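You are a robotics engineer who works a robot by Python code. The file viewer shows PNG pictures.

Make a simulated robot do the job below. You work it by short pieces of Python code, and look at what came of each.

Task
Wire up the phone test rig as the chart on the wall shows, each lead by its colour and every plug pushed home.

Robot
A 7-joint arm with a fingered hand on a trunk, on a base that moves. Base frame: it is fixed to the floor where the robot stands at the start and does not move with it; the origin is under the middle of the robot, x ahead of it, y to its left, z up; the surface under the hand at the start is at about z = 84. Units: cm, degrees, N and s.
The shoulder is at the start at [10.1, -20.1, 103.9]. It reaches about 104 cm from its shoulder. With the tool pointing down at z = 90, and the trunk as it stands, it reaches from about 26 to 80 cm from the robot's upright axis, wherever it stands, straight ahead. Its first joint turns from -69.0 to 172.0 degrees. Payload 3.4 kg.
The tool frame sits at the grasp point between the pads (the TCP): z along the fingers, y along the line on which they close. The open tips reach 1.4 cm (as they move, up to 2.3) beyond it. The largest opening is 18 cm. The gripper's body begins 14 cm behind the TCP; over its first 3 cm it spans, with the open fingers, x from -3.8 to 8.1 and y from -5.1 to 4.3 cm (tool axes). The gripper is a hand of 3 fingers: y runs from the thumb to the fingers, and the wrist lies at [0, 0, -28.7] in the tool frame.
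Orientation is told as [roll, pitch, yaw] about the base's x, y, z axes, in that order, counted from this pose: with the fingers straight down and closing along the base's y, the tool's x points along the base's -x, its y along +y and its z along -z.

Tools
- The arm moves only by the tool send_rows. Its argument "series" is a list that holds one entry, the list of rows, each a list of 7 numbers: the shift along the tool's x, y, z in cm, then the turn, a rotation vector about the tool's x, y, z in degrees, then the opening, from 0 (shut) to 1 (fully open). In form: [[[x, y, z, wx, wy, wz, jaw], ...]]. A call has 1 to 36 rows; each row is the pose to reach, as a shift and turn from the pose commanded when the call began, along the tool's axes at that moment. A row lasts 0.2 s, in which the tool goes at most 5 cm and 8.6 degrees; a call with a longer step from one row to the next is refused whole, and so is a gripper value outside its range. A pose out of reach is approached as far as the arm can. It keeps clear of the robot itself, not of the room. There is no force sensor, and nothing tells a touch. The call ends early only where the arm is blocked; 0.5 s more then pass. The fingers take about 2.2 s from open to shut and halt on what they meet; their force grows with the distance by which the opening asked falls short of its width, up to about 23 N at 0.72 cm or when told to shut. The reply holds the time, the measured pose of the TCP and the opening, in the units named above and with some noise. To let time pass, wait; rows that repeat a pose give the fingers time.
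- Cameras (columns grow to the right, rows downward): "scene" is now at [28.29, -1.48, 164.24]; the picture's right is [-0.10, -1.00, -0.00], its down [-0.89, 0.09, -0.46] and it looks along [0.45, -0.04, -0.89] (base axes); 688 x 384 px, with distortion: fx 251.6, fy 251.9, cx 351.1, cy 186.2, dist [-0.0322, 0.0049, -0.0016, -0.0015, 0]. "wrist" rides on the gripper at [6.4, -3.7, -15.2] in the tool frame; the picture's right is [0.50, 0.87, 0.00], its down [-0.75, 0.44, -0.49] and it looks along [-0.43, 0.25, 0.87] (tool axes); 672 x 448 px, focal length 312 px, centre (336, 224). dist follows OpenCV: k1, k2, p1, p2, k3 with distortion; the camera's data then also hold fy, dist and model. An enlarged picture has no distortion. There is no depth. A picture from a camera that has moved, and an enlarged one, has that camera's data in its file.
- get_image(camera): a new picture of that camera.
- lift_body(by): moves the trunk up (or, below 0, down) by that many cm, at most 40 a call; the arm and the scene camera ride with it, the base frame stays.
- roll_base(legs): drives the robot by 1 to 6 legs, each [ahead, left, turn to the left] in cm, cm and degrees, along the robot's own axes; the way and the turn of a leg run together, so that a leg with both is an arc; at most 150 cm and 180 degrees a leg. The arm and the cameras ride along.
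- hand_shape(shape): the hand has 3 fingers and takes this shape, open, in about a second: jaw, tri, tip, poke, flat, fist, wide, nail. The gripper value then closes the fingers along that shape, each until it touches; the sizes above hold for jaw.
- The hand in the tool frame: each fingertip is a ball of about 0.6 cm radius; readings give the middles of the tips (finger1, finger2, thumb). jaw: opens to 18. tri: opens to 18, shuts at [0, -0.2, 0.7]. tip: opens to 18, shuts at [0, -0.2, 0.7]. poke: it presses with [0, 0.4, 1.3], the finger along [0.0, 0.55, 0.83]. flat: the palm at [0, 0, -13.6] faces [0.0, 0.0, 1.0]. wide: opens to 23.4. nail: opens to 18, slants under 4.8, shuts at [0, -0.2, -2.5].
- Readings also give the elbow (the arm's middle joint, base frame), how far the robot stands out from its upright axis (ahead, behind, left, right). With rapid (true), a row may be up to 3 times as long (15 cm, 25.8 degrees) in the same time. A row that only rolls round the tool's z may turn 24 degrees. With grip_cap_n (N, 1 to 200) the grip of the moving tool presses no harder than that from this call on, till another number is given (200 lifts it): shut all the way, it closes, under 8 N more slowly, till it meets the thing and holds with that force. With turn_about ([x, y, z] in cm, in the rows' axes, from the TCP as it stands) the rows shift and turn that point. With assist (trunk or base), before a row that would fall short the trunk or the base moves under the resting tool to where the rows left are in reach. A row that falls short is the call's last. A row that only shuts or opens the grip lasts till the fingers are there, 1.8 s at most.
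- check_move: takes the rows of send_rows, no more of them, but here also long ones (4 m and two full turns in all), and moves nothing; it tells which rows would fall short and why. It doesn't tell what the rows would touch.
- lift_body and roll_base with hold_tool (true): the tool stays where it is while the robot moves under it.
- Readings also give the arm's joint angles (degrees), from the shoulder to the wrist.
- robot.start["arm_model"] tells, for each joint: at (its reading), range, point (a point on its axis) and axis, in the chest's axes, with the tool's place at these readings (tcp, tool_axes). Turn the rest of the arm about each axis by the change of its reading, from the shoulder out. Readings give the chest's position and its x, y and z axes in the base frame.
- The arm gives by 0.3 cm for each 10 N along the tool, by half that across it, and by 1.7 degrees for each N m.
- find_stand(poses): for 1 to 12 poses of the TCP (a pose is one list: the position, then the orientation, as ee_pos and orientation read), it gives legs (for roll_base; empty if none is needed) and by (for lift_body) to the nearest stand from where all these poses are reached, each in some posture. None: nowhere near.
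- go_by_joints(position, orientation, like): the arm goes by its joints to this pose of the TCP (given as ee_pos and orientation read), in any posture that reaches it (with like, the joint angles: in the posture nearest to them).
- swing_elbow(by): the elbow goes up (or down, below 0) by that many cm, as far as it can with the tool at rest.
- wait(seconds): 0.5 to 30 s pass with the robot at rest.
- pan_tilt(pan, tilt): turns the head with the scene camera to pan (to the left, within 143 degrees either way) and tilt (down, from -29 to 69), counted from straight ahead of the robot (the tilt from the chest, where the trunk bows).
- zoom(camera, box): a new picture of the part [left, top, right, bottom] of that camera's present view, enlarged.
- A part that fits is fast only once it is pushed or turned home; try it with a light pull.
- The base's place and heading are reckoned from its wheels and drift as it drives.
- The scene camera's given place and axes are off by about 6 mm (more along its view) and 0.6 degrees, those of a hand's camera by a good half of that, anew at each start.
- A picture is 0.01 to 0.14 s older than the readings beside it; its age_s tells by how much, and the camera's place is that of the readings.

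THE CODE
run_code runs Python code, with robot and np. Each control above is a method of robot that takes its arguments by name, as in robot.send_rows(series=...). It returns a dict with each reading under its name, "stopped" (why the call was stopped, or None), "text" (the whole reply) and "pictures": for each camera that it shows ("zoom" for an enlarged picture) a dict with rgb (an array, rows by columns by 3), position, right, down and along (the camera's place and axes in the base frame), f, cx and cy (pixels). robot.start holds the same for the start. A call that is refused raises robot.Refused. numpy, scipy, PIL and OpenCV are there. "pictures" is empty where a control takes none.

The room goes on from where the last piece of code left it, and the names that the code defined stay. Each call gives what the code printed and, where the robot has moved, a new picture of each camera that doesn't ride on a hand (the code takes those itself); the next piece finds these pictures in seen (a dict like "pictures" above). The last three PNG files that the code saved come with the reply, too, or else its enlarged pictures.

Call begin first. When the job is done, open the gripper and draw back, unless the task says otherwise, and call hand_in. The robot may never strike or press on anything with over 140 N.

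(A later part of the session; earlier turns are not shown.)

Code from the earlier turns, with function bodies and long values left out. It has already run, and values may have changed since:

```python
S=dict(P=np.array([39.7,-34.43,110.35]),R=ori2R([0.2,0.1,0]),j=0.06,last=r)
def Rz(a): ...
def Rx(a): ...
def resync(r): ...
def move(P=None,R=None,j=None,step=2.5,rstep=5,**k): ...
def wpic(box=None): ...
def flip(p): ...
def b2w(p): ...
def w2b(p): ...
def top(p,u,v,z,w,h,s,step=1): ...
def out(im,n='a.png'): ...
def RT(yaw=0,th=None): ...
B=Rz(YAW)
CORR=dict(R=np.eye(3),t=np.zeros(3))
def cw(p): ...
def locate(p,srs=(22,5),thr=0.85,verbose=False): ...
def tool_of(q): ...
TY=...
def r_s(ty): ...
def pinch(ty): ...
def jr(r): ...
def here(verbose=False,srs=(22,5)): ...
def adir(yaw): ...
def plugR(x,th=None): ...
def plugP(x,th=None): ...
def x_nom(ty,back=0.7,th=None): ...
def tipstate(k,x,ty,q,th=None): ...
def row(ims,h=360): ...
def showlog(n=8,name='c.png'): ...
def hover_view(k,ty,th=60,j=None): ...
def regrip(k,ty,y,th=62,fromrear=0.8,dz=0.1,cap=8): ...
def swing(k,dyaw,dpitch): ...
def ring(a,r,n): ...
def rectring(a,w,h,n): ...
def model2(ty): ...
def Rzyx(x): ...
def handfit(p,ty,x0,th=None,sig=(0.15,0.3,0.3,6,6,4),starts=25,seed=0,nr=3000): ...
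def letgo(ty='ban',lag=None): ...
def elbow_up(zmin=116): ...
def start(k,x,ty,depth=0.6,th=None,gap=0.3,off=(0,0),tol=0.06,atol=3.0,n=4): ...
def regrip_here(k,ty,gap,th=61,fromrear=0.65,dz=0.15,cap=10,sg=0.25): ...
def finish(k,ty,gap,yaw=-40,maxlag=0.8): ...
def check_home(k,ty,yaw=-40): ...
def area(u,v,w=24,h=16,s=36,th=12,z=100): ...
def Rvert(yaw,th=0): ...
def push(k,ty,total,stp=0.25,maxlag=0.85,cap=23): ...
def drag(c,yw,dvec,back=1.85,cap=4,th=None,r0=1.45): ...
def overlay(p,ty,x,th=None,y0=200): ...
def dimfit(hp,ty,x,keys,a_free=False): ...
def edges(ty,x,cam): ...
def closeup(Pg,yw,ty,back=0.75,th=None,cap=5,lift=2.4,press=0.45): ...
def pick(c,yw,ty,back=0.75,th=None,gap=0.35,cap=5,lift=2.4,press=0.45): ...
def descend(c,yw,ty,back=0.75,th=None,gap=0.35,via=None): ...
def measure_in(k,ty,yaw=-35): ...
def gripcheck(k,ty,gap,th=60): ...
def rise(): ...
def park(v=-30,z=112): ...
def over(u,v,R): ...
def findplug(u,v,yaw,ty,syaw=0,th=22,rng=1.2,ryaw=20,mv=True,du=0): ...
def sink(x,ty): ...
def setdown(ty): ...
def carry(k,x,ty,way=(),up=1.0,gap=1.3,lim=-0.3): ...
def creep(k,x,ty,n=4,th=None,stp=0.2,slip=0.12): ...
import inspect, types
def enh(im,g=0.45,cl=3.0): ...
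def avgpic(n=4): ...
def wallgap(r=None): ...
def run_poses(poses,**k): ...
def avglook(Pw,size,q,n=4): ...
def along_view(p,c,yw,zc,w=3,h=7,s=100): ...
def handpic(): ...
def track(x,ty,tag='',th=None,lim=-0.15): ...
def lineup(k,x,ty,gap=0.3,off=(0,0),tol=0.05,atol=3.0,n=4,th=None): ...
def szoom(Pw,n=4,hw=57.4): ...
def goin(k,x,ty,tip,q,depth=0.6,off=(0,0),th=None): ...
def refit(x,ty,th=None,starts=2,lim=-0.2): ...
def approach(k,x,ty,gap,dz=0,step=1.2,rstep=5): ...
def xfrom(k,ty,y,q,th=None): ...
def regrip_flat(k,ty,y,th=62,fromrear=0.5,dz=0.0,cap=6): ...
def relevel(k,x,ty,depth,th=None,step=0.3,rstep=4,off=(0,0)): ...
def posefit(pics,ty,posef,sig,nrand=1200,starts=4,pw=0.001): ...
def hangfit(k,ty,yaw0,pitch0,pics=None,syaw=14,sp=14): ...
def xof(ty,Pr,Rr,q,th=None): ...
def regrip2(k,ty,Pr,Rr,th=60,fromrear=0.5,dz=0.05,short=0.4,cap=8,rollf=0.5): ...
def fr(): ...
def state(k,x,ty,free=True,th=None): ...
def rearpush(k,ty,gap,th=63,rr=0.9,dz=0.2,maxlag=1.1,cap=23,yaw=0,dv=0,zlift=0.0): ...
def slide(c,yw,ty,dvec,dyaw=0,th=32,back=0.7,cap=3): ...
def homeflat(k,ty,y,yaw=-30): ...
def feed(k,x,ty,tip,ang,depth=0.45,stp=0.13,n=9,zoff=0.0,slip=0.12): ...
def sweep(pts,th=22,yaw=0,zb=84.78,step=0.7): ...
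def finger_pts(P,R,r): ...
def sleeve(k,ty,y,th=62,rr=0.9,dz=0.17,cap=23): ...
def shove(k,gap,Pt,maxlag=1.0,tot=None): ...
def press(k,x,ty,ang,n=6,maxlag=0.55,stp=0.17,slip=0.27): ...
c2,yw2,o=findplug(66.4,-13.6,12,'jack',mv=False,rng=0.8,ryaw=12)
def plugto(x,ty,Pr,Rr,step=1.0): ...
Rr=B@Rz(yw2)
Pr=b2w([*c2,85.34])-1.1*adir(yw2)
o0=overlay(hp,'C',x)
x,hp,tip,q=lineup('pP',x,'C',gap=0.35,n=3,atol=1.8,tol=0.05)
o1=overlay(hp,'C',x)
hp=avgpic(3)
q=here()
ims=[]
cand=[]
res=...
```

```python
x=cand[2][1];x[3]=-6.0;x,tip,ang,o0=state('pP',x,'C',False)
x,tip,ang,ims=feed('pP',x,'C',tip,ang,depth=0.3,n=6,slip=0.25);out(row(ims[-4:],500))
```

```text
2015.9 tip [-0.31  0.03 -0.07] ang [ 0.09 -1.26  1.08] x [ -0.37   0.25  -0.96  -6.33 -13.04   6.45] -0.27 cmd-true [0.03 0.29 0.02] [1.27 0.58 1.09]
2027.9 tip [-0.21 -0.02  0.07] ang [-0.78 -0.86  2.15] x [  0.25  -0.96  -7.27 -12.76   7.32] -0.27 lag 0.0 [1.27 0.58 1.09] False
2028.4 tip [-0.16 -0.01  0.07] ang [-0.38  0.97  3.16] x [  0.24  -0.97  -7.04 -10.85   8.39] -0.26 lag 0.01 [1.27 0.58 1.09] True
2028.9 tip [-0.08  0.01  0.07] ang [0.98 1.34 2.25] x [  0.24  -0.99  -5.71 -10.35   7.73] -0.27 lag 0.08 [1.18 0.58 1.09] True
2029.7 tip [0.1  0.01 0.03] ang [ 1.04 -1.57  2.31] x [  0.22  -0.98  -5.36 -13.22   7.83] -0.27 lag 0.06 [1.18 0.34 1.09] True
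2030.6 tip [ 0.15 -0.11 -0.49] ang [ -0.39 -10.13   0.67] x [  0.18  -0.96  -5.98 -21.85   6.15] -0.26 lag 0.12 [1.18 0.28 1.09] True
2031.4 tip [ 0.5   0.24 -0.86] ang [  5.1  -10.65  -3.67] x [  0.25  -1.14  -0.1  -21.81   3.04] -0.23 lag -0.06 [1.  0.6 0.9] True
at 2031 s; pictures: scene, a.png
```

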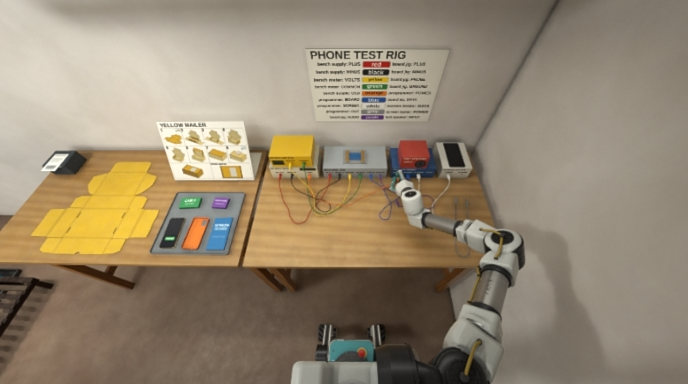

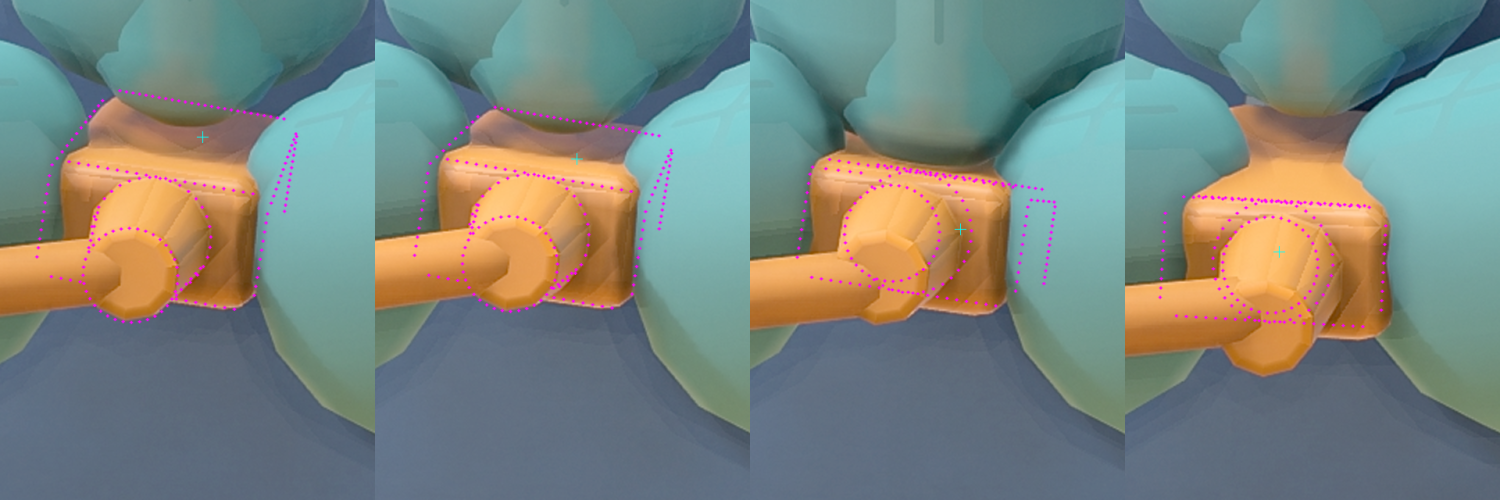

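```python
hp=avgpic(2);q=here();ims=[]
for a0 in (-0.55,-0.75):
    x0=np.array([a0,0.15,-1.15-(a0+0.37)*0.3,-4,-7,3]);x2,res=handfit(hp,'C',x0,sig=(1e-4,0.12,0.12,3,3,3),starts=4,nr=900);print(x2,round(res[0][0],3),*tipstate('pP',x2,'C',q));ims.append(overlay(hp,'C',x2))
out(row(ims,600));print(fr())
```

```text
[-0.55  0.2  -1.15 -4.41 -5.96  0.88] -0.268 [0.38 0.03 0.02] [ 2.65  5.57 -4.9 ]
[-0.75  0.21 -1.07 -3.9  -6.42  1.57] -0.266 [0.17 0.04 0.03] [ 3.12  5.05 -4.3 ]
[1.  0.6 0.9]
at 2031 s; pictures: a.png
```

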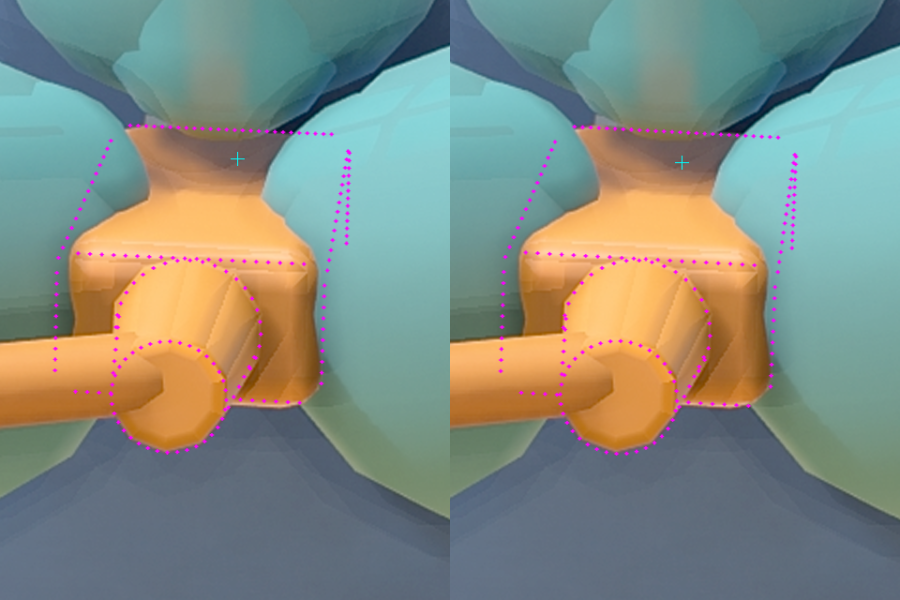

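```python
x=np.array([-0.65,0.2,-1.11,-4.2,-6.2,1.2])
def state(k,x,ty,free=False,th=None):
    hp=handpic();q=here();x2,res=handfit(hp,ty,x,th,sig=(1e-4,0.1,0.1,2.5,2.5,2.5),starts=3,nr=500)
    tip,ang=tipstate(k,x2,ty,q,th);print(S['last']['clock'],'tip',tip,'ang',ang,'x',x2,round(res[0][0],2),'cmd-true',w2b(S['P']-tool_of(q)[0]),fr());return x2,tip,ang,overlay(hp,ty,x2,th)
Q=B@Rx(3.0)@B.T;pc=S['P']+S['R']@plugP(x);move(pc+Q@(S['P']-pc)+b2w([0.08,0.13,0.2]),Q@S['R']);x,tip,ang,o1=state('pP',x,'C')
move(S['P']+b2w([0.15,np.clip(np.radians(ang[0])*2,-.1,.1),np.clip(np.radians(ang[1])*2.2,-.1,.1)]));x,tip,ang,o2=state('pP',x,'C')
out(row([o1,o2],560))
```

```text
2032.3 tip [0.36 0.06 0.32] ang [ 2.1   2.96 -0.03] x [-0.65  0.17 -0.99 -4.52 -8.61  2.54] -0.2 cmd-true [-0.02  0.41 -0.1 ] [1.13 0.82 1.  ]
2032.8 tip [0.39 0.26 0.02] ang [ 2.88 -0.76 -1.12] x [ -0.65   0.26  -1.08  -3.55 -12.3    1.62] -0.28 cmd-true [ 0.11  0.41 -0.01] [1.13 0.82 1.  ]
at 2033 s; pictures: scene, a.png
```

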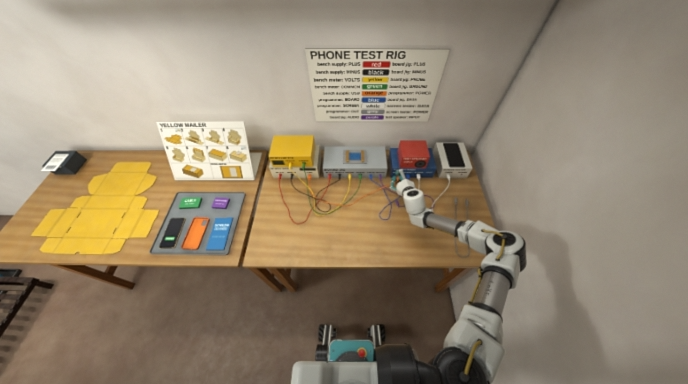

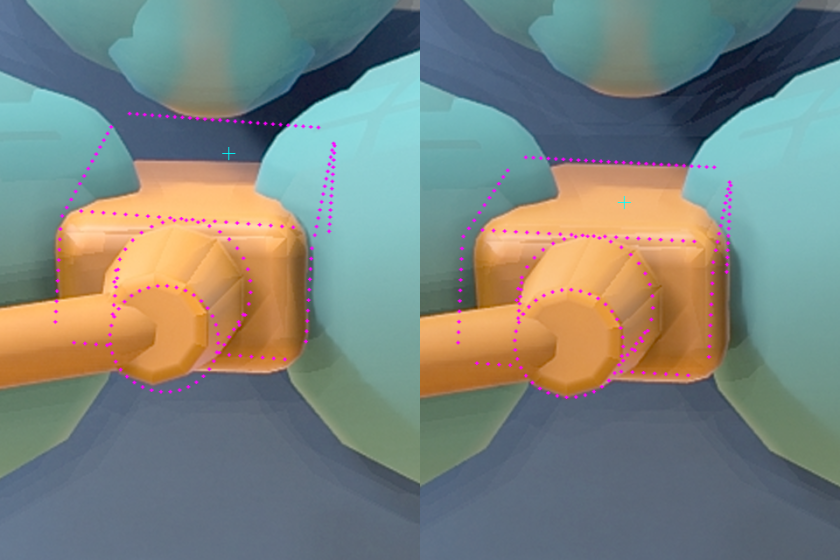

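```python
move(S['P']+b2w([-0.1,0,0]));move(j=jr(r_s('C')+0.3),grip_cap_n=5);S['last']=robot.wait(seconds=0.5);hp=handpic()
move(S['P']+b2w([-0.5,0,1.5]),step=0.5);move(S['P']+b2w([-1,0,3]),step=1.2)
zz,im=inspect('pP',yaw=-25);out(row([enh(hp['rgb'][:,130:540],.7,1.5),enh(flip(zz)['rgb'],.7,1.5),im],448))
```

```text
at 2039 s; pictures: scene, a.png
```

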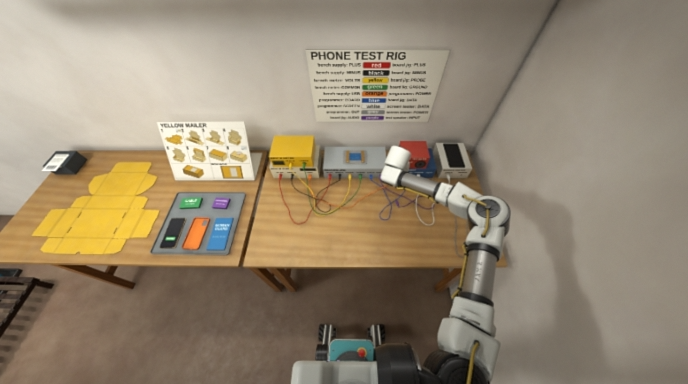

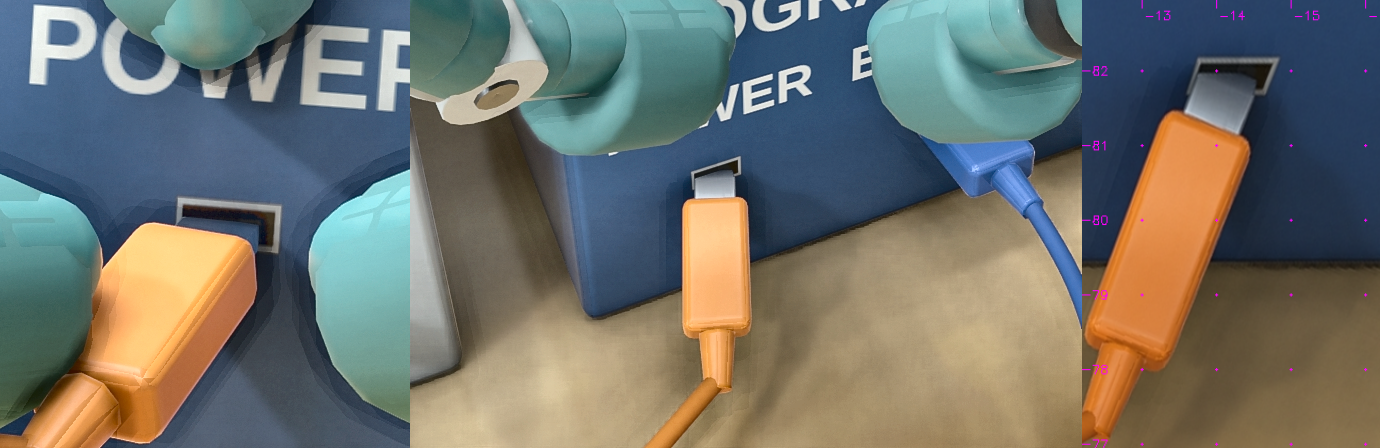

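```python
(Pr,Rr),os0=hangfit('pP','C',-22,13);out(row([enh(o,.7,1.5) for o in os0],448),'b.png')
x,os_=regrip2('pP','C',Pr,Rr,th=60,fromrear=0.6,dz=0.0,short=0.42,cap=10,rollf=0.8)
out(row(os_,540))
```

```text
hang: tip [ 0.04  0.02 -0.07] ypr [-21.03  20.69  -1.83] -0.58
open [-0.55 -0.02 -1.09 -1.19  8.52  1.95] [-0.    0.03 -0.08 -1.36  2.71  2.64] -0.49
held [-0.55  0.1  -0.94 -3.27  3.15  0.12] -0.3 sink 0.1 [0.02 0.   0.04] [-24.71  18.27  -0.05] [1.21 0.78 1.08] 1.51
at 2052 s; pictures: scene, b.png, a.png
```

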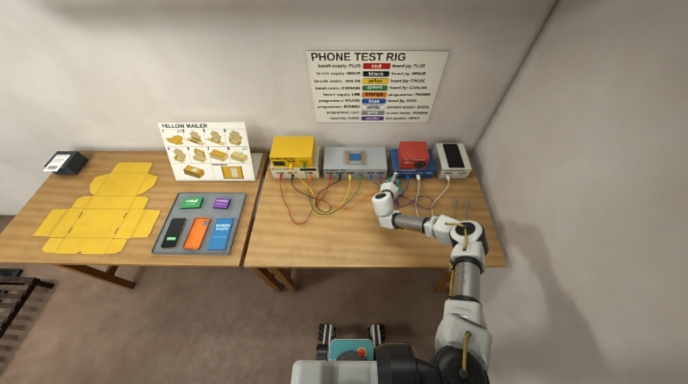

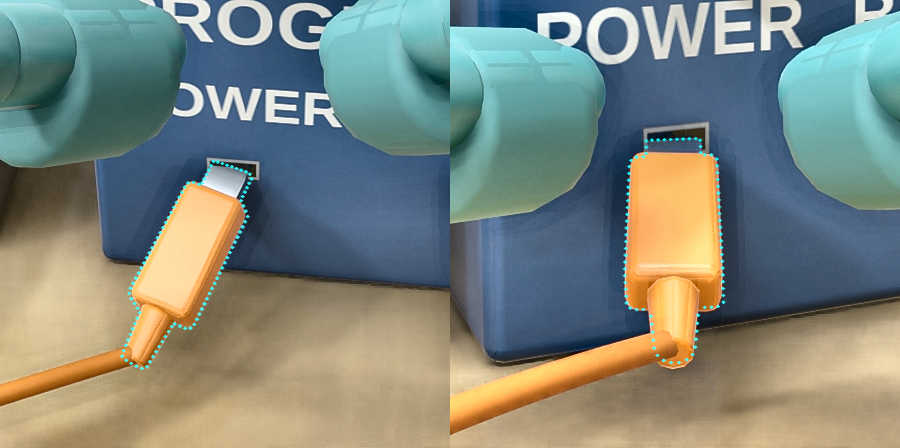

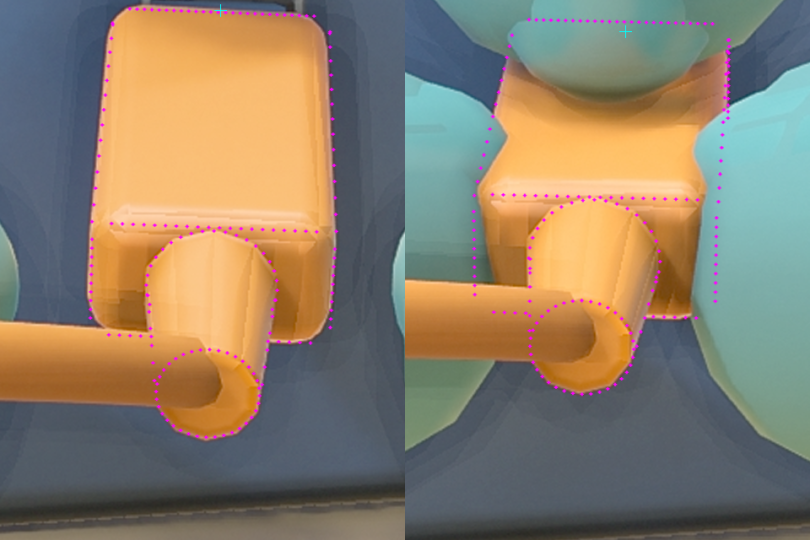

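```python
relevel('pP',x,'C',0.07,rstep=4)
hp=handpic();q=here();x,res=handfit(hp,'C',x,sig=(1e-4,0.15,0.15,4,5,3),starts=4,nr=900);tip,ang=tipstate('pP',x,'C',q);print(x,res[0][0],tip,ang,fr(),w2b(S['P']-tool_of(q)[0]))
out(overlay(hp,'C',x))
```

```text
[-0.55  0.04 -1.09 -1.32  5.83 -1.85] -0.29922703291165165 [ 0.16 -0.    0.06] [ 1.98  2.85 -2.04] [1.24 0.57 1.17] [-0.01  0.41 -0.21]
at 2055 s; pictures: scene, a.png
```

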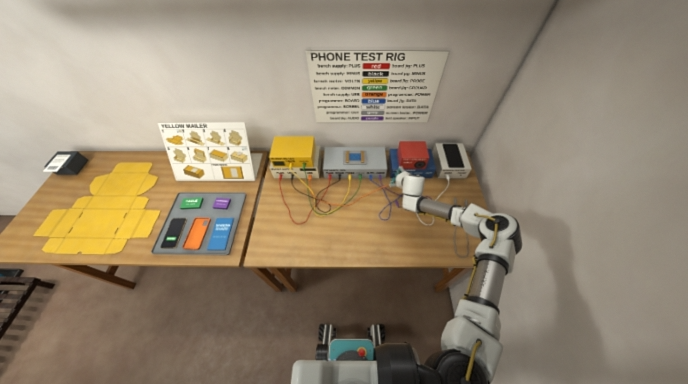

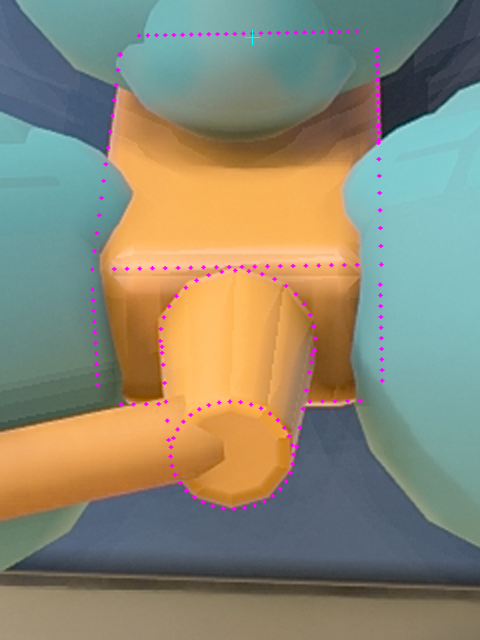

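```python
move(S['P']+b2w([0.03,0.08,0.14]));x,tip,ang,o1=state('pP',x,'C')
x,lag,ims=press('pP',x,'C',ang,n=6,maxlag=0.5,stp=0.16);out(row(ims[-4:],500))
```

```text
2055.0 tip [0.15 0.01 0.05] ang [ 1.65  0.8  -1.77] x [-0.55  0.04 -1.05 -1.68  3.87 -1.55] -0.29 cmd-true [ 0.03  0.47 -0.13] [1.18 0.57 1.17]
2055.5 tip [ 0.19 -0.01 -0.01] ang [ 0.55 -1.18 -2.09] x [-0.55  0.03 -1.05 -2.75  1.94 -1.77] -0.28 cmd-true [ 0.16  0.47 -0.12] [1.18 0.57 1.17]
2056.0 tip [0.26 0.   0.01] ang [ 0.61 -0.58 -2.88] x [-0.55  0.02 -1.06 -2.66  2.59 -2.55] -0.28 cmd-true [ 0.24  0.47 -0.14] [1.09 0.57 1.17]
2056.6 tip [0.33 0.02 0.  ] ang [ 0.99  0.01 -2.69] x [-0.55 -0.02 -1.1  -2.29  3.24 -2.38] -0.29 cmd-true [ 0.33  0.46 -0.13] [1.25 0.57 1.17]
2057.0 tip [0.41 0.03 0.03] ang [ 1.89  0.66 -3.26] x [-0.55 -0.03 -1.12 -1.4   3.9  -3.04] -0.3 cmd-true [ 0.41  0.52 -0.1 ] [1.25 0.5  1.17]
2057.8 tip [0.54 0.04 0.  ] ang [ 2.49  1.05 -4.21] x [-0.55 -0.11 -1.19 -0.77  4.44 -4.03] -0.29 cmd-true [ 0.43  0.53 -0.07] [1.18 0.5  1.34]
2058.4 tip [ 0.66  0.03 -0.07] ang [ 1.87  1.47 -3.37] x [-0.55 -0.17 -1.3  -1.4   4.93 -3.1 ] -0.29 cmd-true [ 0.47  0.53 -0.01] [1.13 0.42 1.38]
at 2058 s; pictures: scene, a.png
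```

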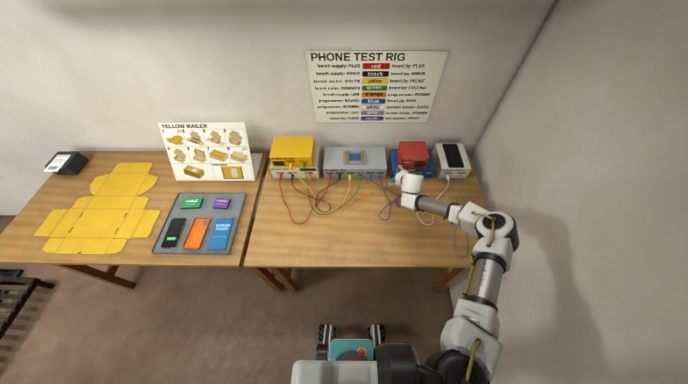

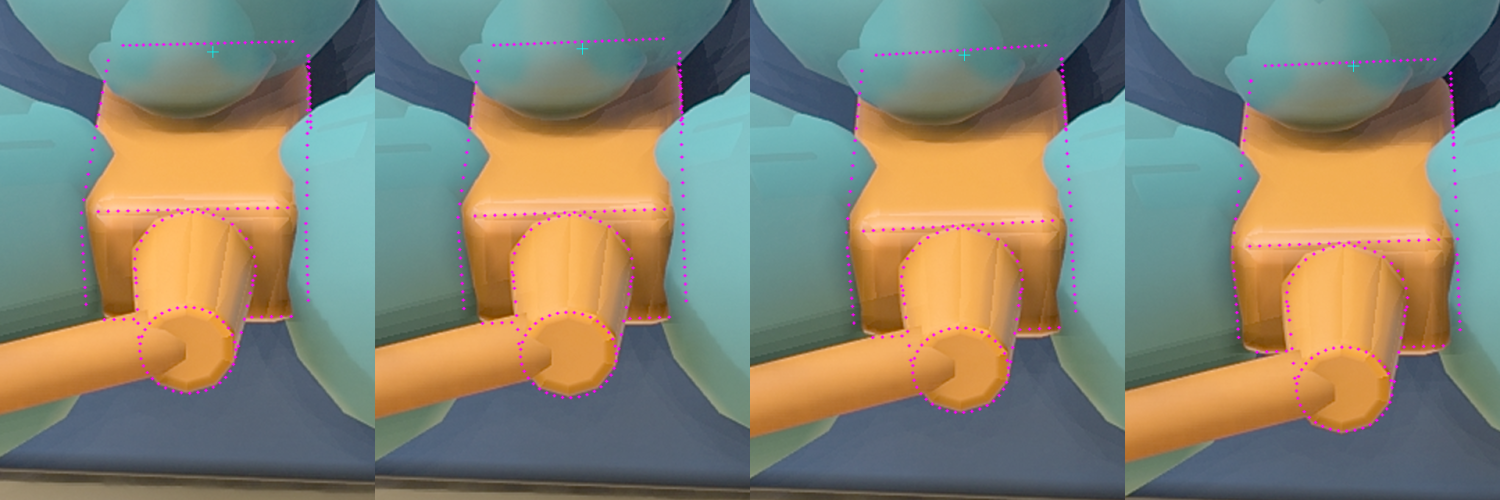

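```python
move(S['P']+b2w([-0.35,-0.1,-0.1]));move(j=jr(r_s('C')+0.25),grip_cap_n=5);S['last']=robot.wait(seconds=0.5);hp=handpic()
move(S['P']+b2w([-0.7,0,1.5]),step=0.5);move(S['P']+b2w([-1,0,3]),step=1.2)
y,os_=measure_in('pP','C',yaw=-25);out(row([enh(o,.7,1.5) for o in os_],448))
```

```text
in socket: gap,yaw,pitch [0.35 0.28 4.92] -0.557
at 2068 s; pictures: scene, a.png
```

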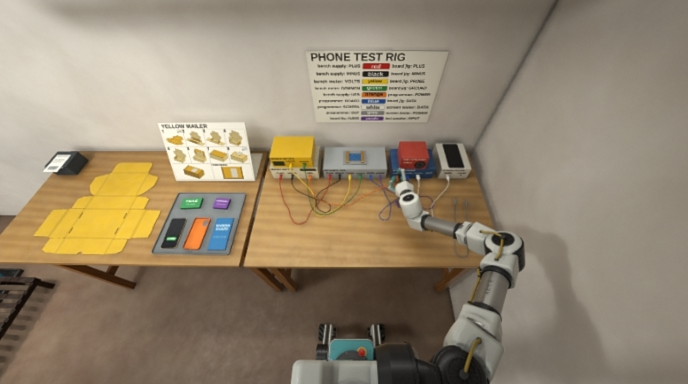

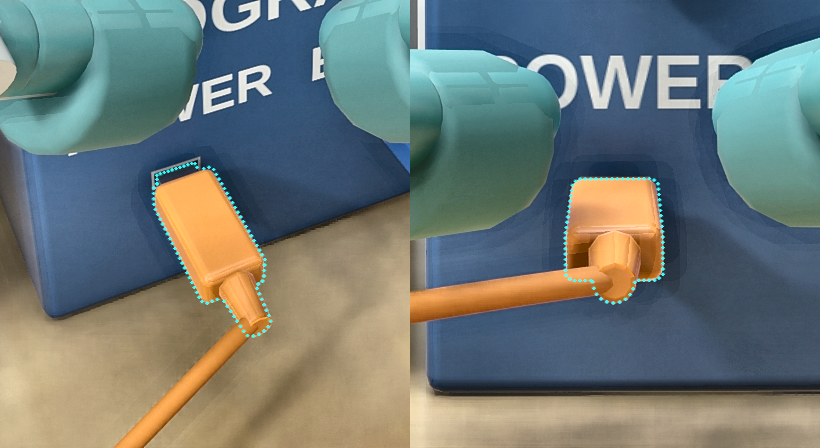

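```python
rearpush('pP','C',y[0],dv=0,dz=-0.05,zlift=0.2,rr=1.0);g,o=check_home('pP','C',-25);out(enh(o,0.7,1.5));showlog(10)
```

```text
[[0.92, 0.51, 0.7], [-0.95, 0.5, 0.62], [-0.07, -1.1, 0.72]] 0.73
rearpush tot 0.58 [(0.18, 0.04), (0.27, 0.17), (0.5, 0.16), (0.81, 0.07), (1.04, 0.06), (1.29, 0.03)] [0.05 0.23] [[0.89, 0.48, 0.61], [-0.95, 0.5, 0.62], [-0.07, -1.1, 0.72]]
pP gap 0.13 0.28
at 2086 s; pictures: scene, a.png, c.png
```

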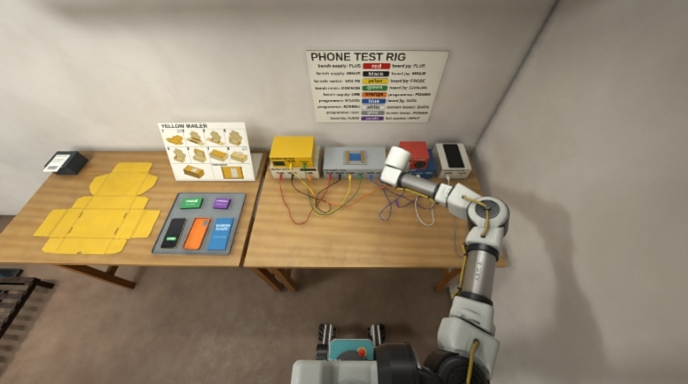

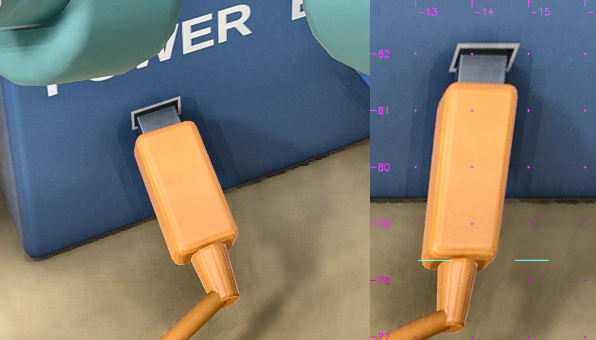

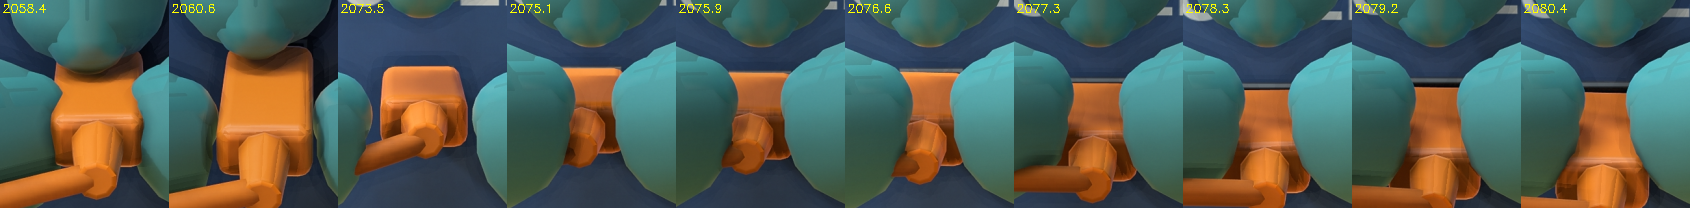

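```python
(Pr,Rr),os0=hangfit('pP','C',-4,17,syaw=8,sp=8);out(row([enh(o,.7,1.5) for o in os0],448),'b.png')
x,os_=regrip2('pP','C',Pr,Rr,th=63,fromrear=0.55,dz=0.0,short=0.42,cap=11,rollf=0.8)
relevel('pP',x,'C',0.1,rstep=4)
hp=handpic();q=here();x,res=handfit(hp,'C',x,sig=(1e-4,0.15,0.15,4,4,3),starts=4,nr=900);tip,ang=tipstate('pP',x,'C',q);print(x,res[0][0],tip,ang,fr(),w2b(S['P']-tool_of(q)[0]))
out(row(os_+[overlay(hp,'C',x)],540))
```

```text
hang: tip [ 0.27 -0.04 -0.12] ypr [-2.87 16.69 -4.32] -0.56
open [-0.54  0.13 -0.92 -1.48  1.23  3.9 ] [ 0.    0.1   0.01 -1.42  2.3   4.65] -0.49
held [-0.54  0.19 -0.82 -4.09 -3.92  1.83] -0.29 sink 0.14 [0.22 0.01 0.01] [-7.2  14.14 -0.39] [1.15 0.69 1.07] 1.09
[-0.54  0.2  -0.91 -3.97 -2.29  3.  ] -0.2554998003794096 [ 0.24 -0.01 -0.03] [0.09 1.99 1.34] [1.15 0.53 1.03] [ 0.    0.39 -0.04]
at 2101 s; pictures: scene, b.png, a.png
```

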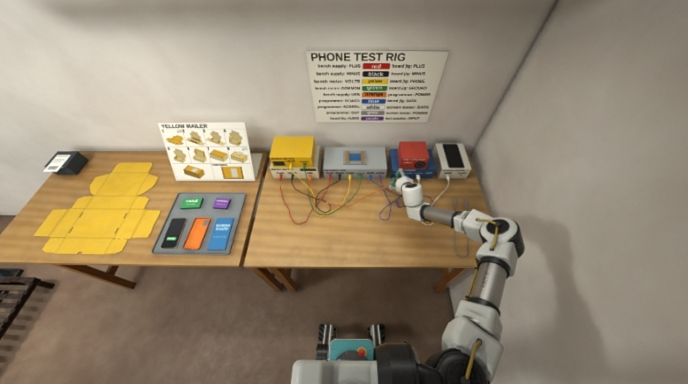

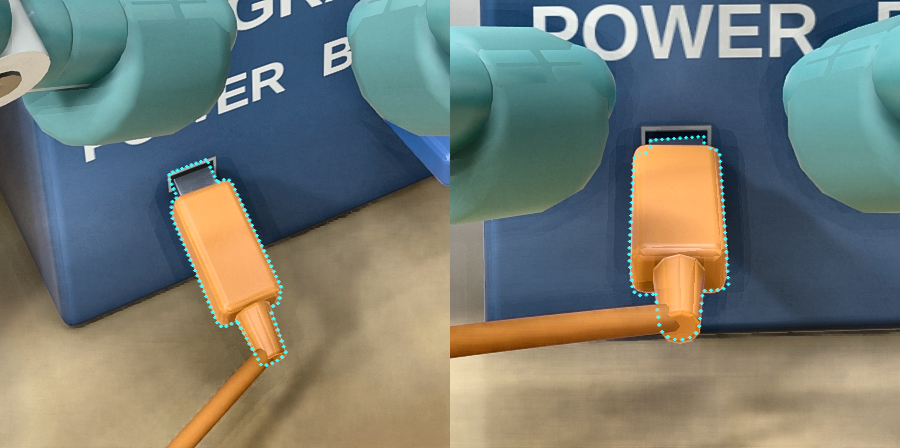

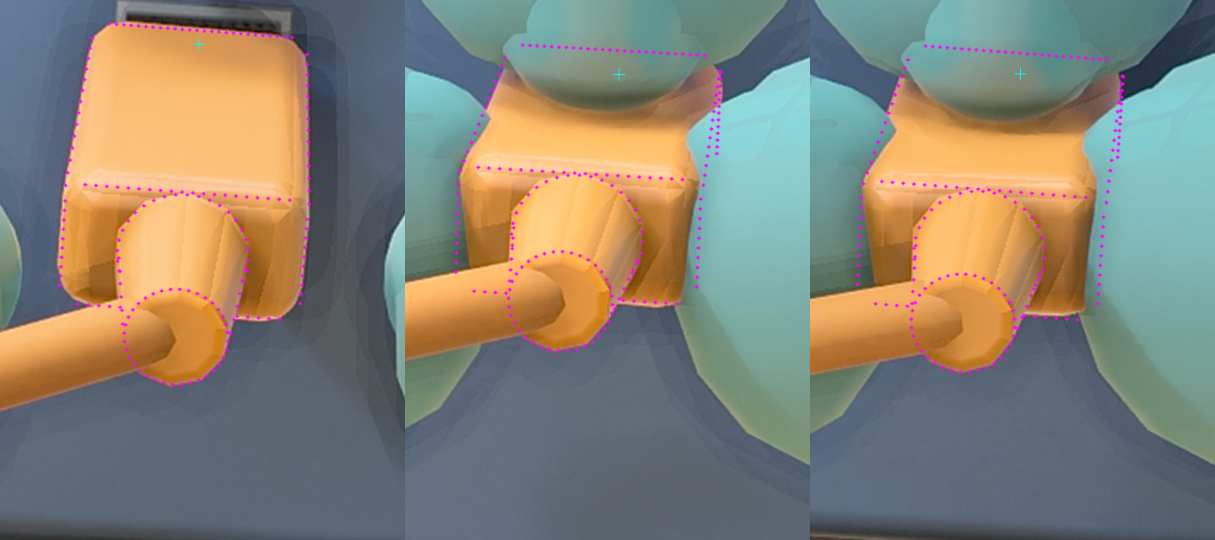

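```python
move(grip_cap_n=14)
x,lag,ims=press('pP',x,'C',ang,n=7,maxlag=0.7,stp=0.18,slip=0.3);out(row(ims[-4:],500))
```

```text
2101.6 tip [ 0.3  -0.   -0.01] ang [-0.57  1.05 -1.39] x [-0.54  0.21 -0.91 -4.64 -3.05  0.27] -0.26 cmd-true [ 0.13  0.36 -0.  ] [1.15 0.46 1.03]
2102.2 tip [ 0.34  0.01 -0.05] ang [-0.01 -1.85 -2.4 ] x [-0.54  0.21 -0.88 -4.01 -5.88 -0.73] -0.26 cmd-true [ 0.26  0.37 -0.03] [1.21 0.46 1.03]
2102.8 tip [ 0.42 -0.03 -0.29] ang [ 0.06 -5.61 -2.71] x [-0.54  0.2  -0.93 -3.85 -9.6  -1.02] -0.26 cmd-true [ 0.34  0.4  -0.08] [1.21 0.43 1.03]
2103.3 tip [ 0.5  -0.04 -0.35] ang [-0.44 -5.64 -3.41] x [-0.54  0.21 -0.97 -4.34 -9.63 -1.75] -0.27 cmd-true [ 0.45  0.38 -0.19] [1.23 0.43 1.03]
2104.1 tip [ 0.77  0.09 -0.8 ] ang [ 1.07 -9.21 -2.48] x [ -0.54   0.23  -1.11  -2.68 -13.24  -0.7 ] -0.27 cmd-true [ 0.35  0.34 -0.21] [1.23 0.37 1.03]
2104.6 tip [ 0.86  0.11 -0.79] ang [ 0.89 -9.2  -2.03] x [ -0.54   0.23  -1.11  -2.85 -13.29  -0.25] -0.28 cmd-true [ 0.44  0.36 -0.34] [1.23 0.39 1.03]
at 2105 s; pictures: scene, a.png
```

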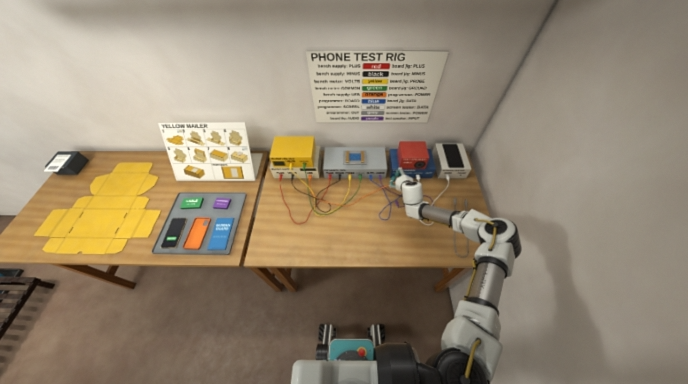

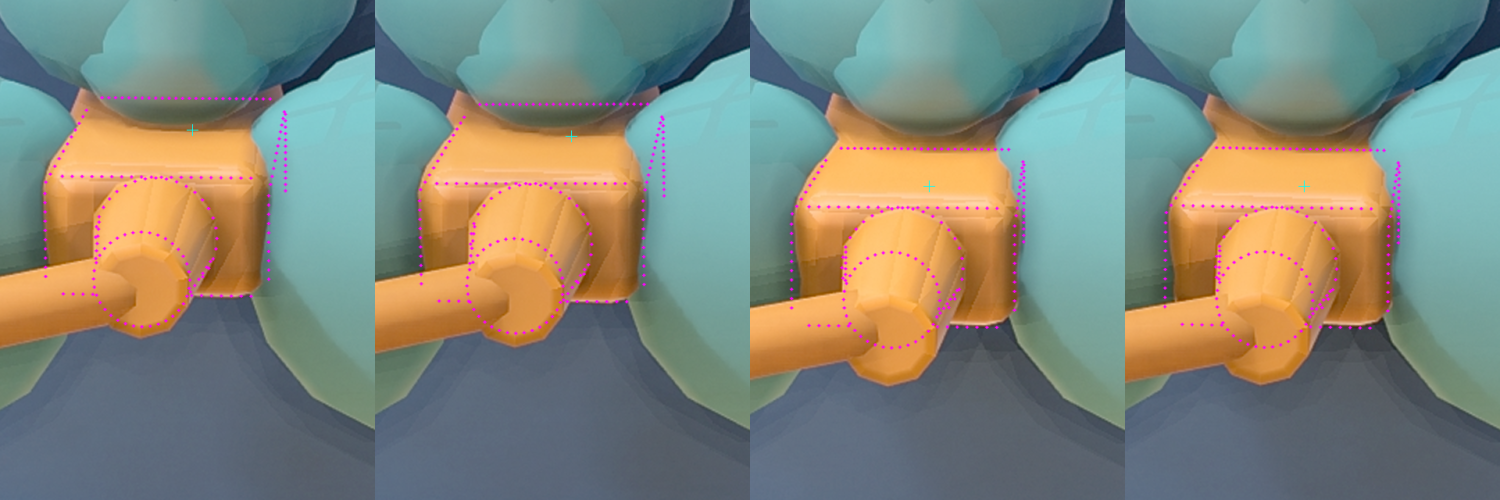

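```python
x=np.array([-0.7,0.23,-1.05,-3,-0.5,-0.3]);x,tip,ang,o1=state('pP',x,'C')
move(S['P']+b2w([0.05,0,np.clip(np.radians(ang[1])*2.9+0.1,0,0.35)]));x[4]-=ang[1]*0.8;x[2]+=0.05;x,tip,ang,o2=state('pP',x,'C')
move(S['P']+b2w([0.15,0,0.03]));x,tip,ang,o3=state('pP',x,'C')
out(row([o1,o2,o3],500),'b.png')
move(S['P']+b2w([-0.45,0,0]));move(j=jr(r_s('C')+0.25),grip_cap_n=5);S['last']=robot.wait(seconds=0.5);hp=handpic()
move(S['P']+b2w([-0.7,0,1.5]),step=0.5);move(S['P']+b2w([-1,0,3]),step=1.2)
y,os_=measure_in('pP','C',yaw=-25);out(row([enh(o,.7,1.5) for o in os_],448))
```

```text
2104.6 tip [ 0.73  0.02 -0.01] ang [-0.05  3.5  -1.44] x [-0.7   0.21 -1.04 -4.18 -0.63  0.22] -0.27 cmd-true [ 0.44  0.36 -0.34] [1.23 0.39 1.03]
2105.3 tip [ 0.84  0.   -0.02] ang [-0.19  0.54 -2.41] x [-0.7   0.19 -1.01 -4.2  -3.45 -0.75] -0.3 cmd-true [ 0.37  0.35 -0.19] [1.18 0.32 1.03]
2105.7 tip [ 0.85  0.01 -0.03] ang [-0.13  0.33 -2.52] x [-0.7   0.19 -1.02 -4.13 -3.65 -0.87] -0.3 cmd-true [ 0.51  0.35 -0.17] [1.25 0.29 1.03]
in socket: gap,yaw,pitch [-0.03 -0.13 -0.13] -0.585
at 2116 s; pictures: scene, b.png, a.png
```

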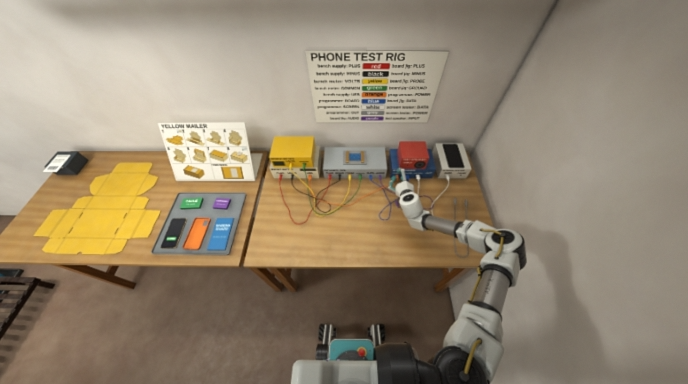

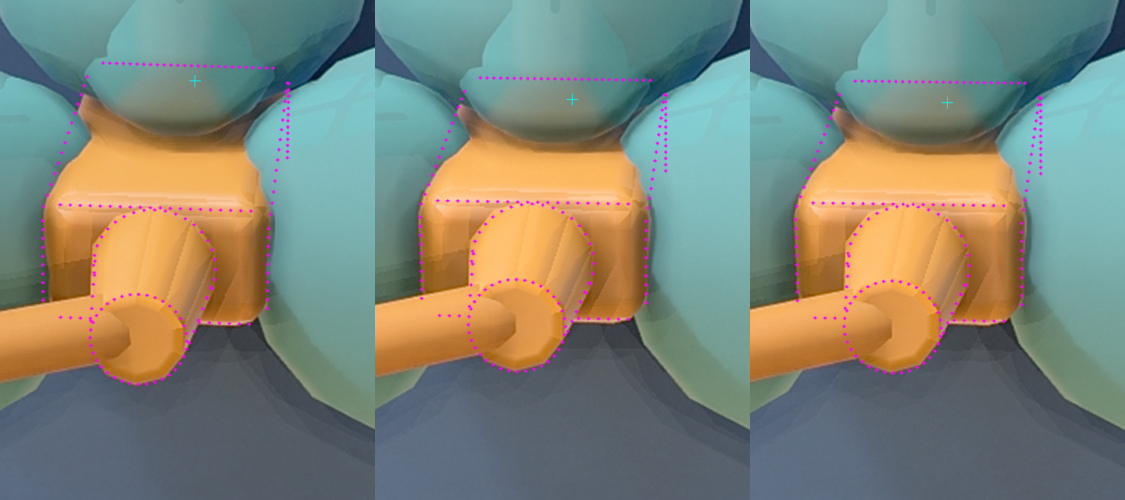

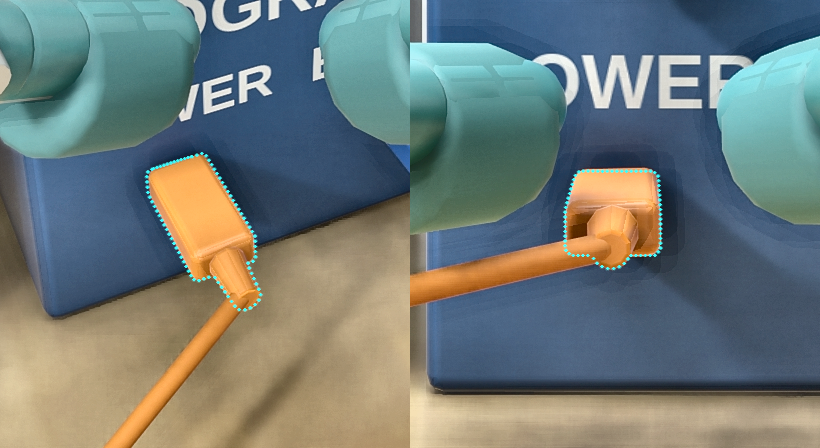

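```python
move(b2w([72,-18,98]),RT(0,40),step=2.5,rstep=6);S['last']=robot.wait(seconds=0.5);elbow_up(122)
r=robot.roll_base(legs=[[0,5,0]]);resync(r);print(r['stopped'],r['robot x, y, heading'],wallgap())
move(b2w([71,-30,96]),RT(-5,40),step=3,rstep=7);S['last']=robot.wait(seconds=0.5)
w=cw(wpic());q=locate(w,srs=(60,22,5),verbose=True);CORR['t']=CORR['t']+q['dx'][:3]*[1,1,0];print(CORR['t'])
TY['bar'].update(r1=0.35,r2=0.258)
c,yw,o=findplug(66.9,-47,-10,'bar',syaw=-12,du=1);print(wallgap())
q=here();z=avglook(b2w([*c,84.45]),6,q);z['rgb']=enh(z['rgb'],0.6,2);z2=avglook(b2w([67,-44.5,84.45]),12,q,2)
out(row([enh(top(z2,67.5,-44.5,84.5,14,11,50,1),.7,1.5),along_view(z,c,yw,84.45,3,7,110)],770))
```

```text
None [-1.85, 14.39, -6.2] 21.014282816874776
locate n 66 / 66 med 0.043 dx [ 0.12  0.65  0.32 -0.19 -0.05  0.04]
[0.17 0.45 0.  ]
locate: few 1
plug [ 66.86 -46.42] -12.2 -0.445
8.297172900827022
locate: few 1
at 2128 s; pictures: scene, a.png
```

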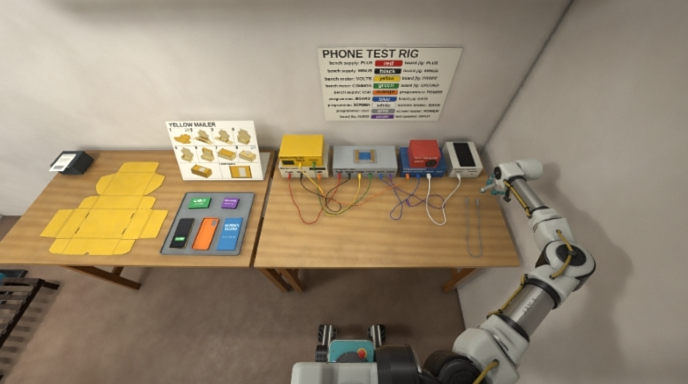

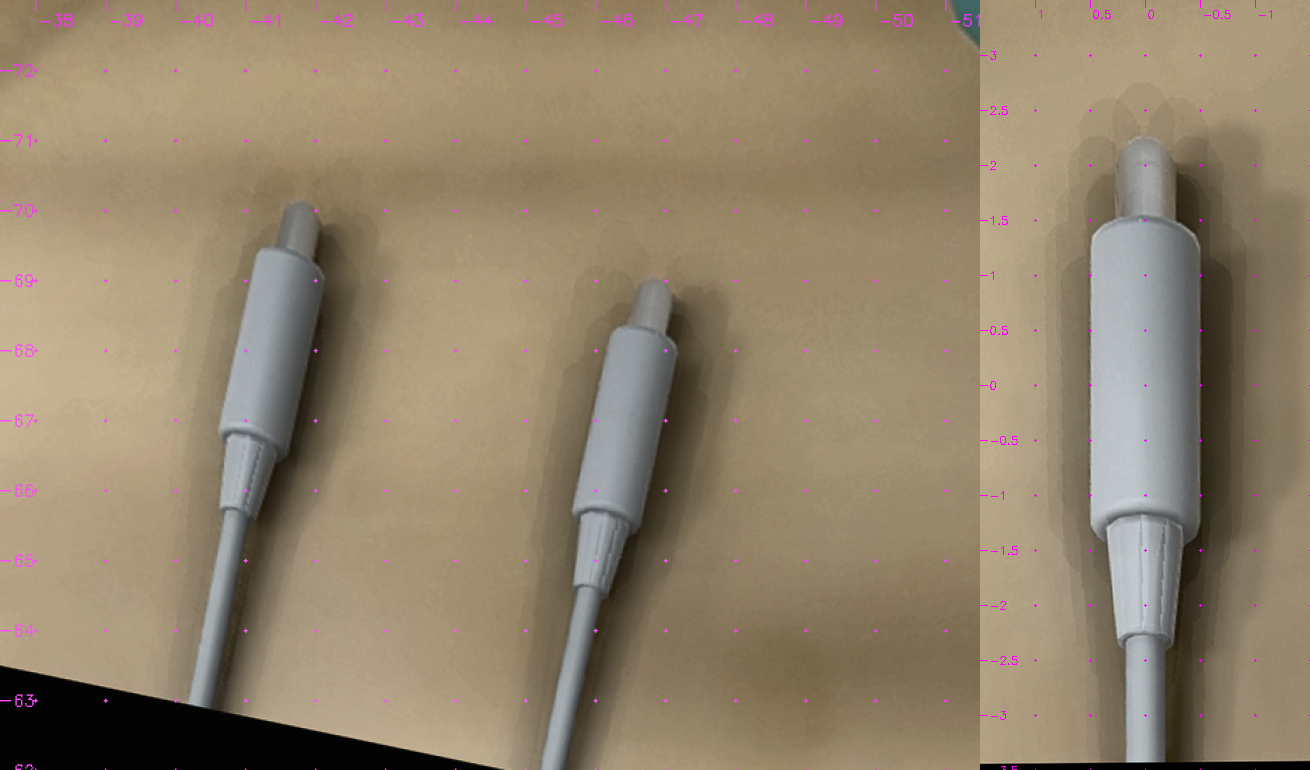

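```python
TY['bar'].update(w=0.985,h=0.985,pin=0.95,pr=0.275);TY['bar'].pop('m2',None)
move(b2w([67,-46.5,92]),RT(-8,42),j=jr(2.2),step=2.5,rstep=6);S['last']=robot.wait(seconds=0.5);q=here(verbose=True);print(wallgap())
c,yw,o=findplug(*c,yw,'bar',mv=False,rng=0.8,ryaw=6)
Pg,Rg=descend(c,yw,'bar');print(wallgap());q=here(verbose=True)
x0=x_nom('bar',0.75);x0[2]-=0.55;hp=handpic();xo,res=handfit(hp,'bar',x0,sig=(1e-4,0.2,0.15,5,1.5,1),starts=4,nr=1000);print('open',xo-x0,round(res[0][0],3))
out(row([o,overlay(hp,'bar',xo)],480))
```

```text
locate n 88 / 88 med 0.045 dx [-0.16 -0.69 -0.04  0.    0.1  -0.08]
8.687228781945727
plug [ 66.74 -47.13] -12.4 -0.421
locate: few 0
locate: few 0
10.497172900827024
locate n 78 / 78 med 0.049 dx [-0.15 -0.67  0.02  0.14 -0.   -0.12]
open [ 0.   -0.13  0.02 -1.81  0.63] -0.389
at 2138 s; pictures: scene, a.png
```

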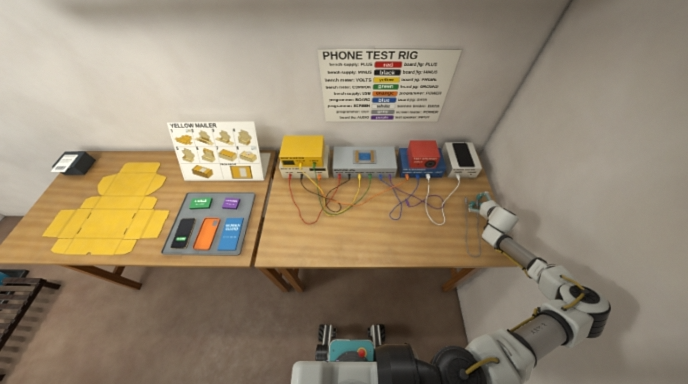

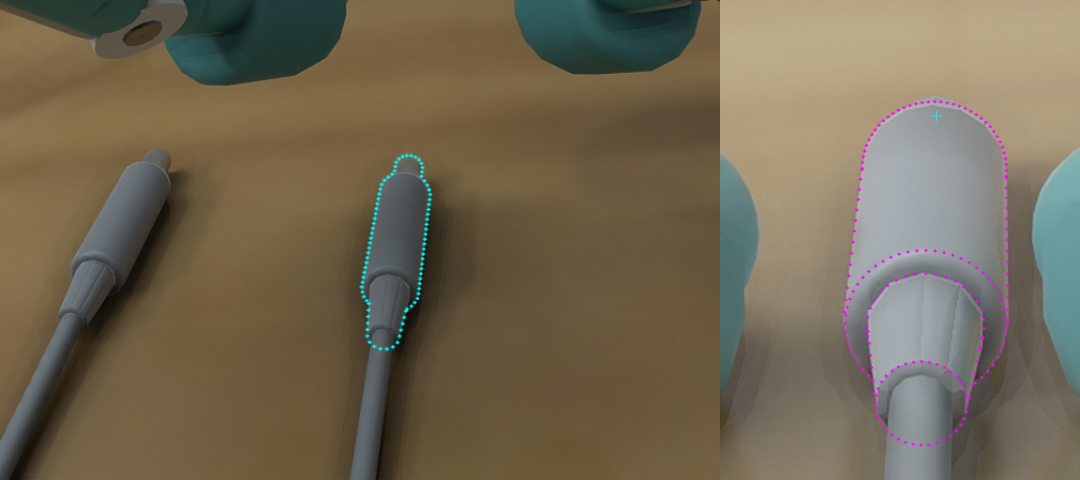

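```python
CORR['t']=np.array([0.02,-0.22,0.0])
move(S['P']+xo[1]*adir(yw+90));Pg=Pg+xo[1]*adir(yw+90)
x,o2=closeup(Pg,yw,'bar',lift=2.6,cap=2.5);print('sink',sink(x,'bar'));x[0]+=0.05
move(b2w([75,-47.0,88.3]),RT(0),step=1.3,rstep=5);x=track(x,'bar');print(wallgap())
if sink(x,'bar')<-0.4: setdown('bar')
approach('tP',x,'bar',0.55)
x,hp,tip,q=lineup('tP',x,'bar',gap=0.3,n=1,atol=3.0,tol=0.06);o1=overlay(hp,'bar',x);print(q.get('n'),wallgap())
out(row([o2,o1],560))
```

```text
closed [-0.04 -0.13 -0.15] [[0.93, 0.7, 0.62], [-0.78, 0.42, 0.62], [0.02, -1.01, 0.66]] 1.25
lifted 2146.7 x [-0.44 -0.02 -1.18 -0.2   0.37] -0.248 [[0.95, 0.49, 0.61], [-0.78, 0.42, 0.62], [0.05, -1.16, 0.72]] 1.15
sink -0.2395544971699779
 2148.8 [-0.   -1.23  0.73  0.85] -0.233 sink -0.28 1.16
7.698228599493589
al 2150.9 [-0.63  0.08 -0.1 ] [-0.16  0.63  0.1 ] [-0.01 -1.23  0.54  1.86] -0.25
al 2151.6 [-0.32  0.07 -0.04] [0.03 0.85 0.12] [-0.01 -1.23  0.68  2.06] -0.26
37 9.098228599493595
at 2152 s; pictures: scene, a.png
```

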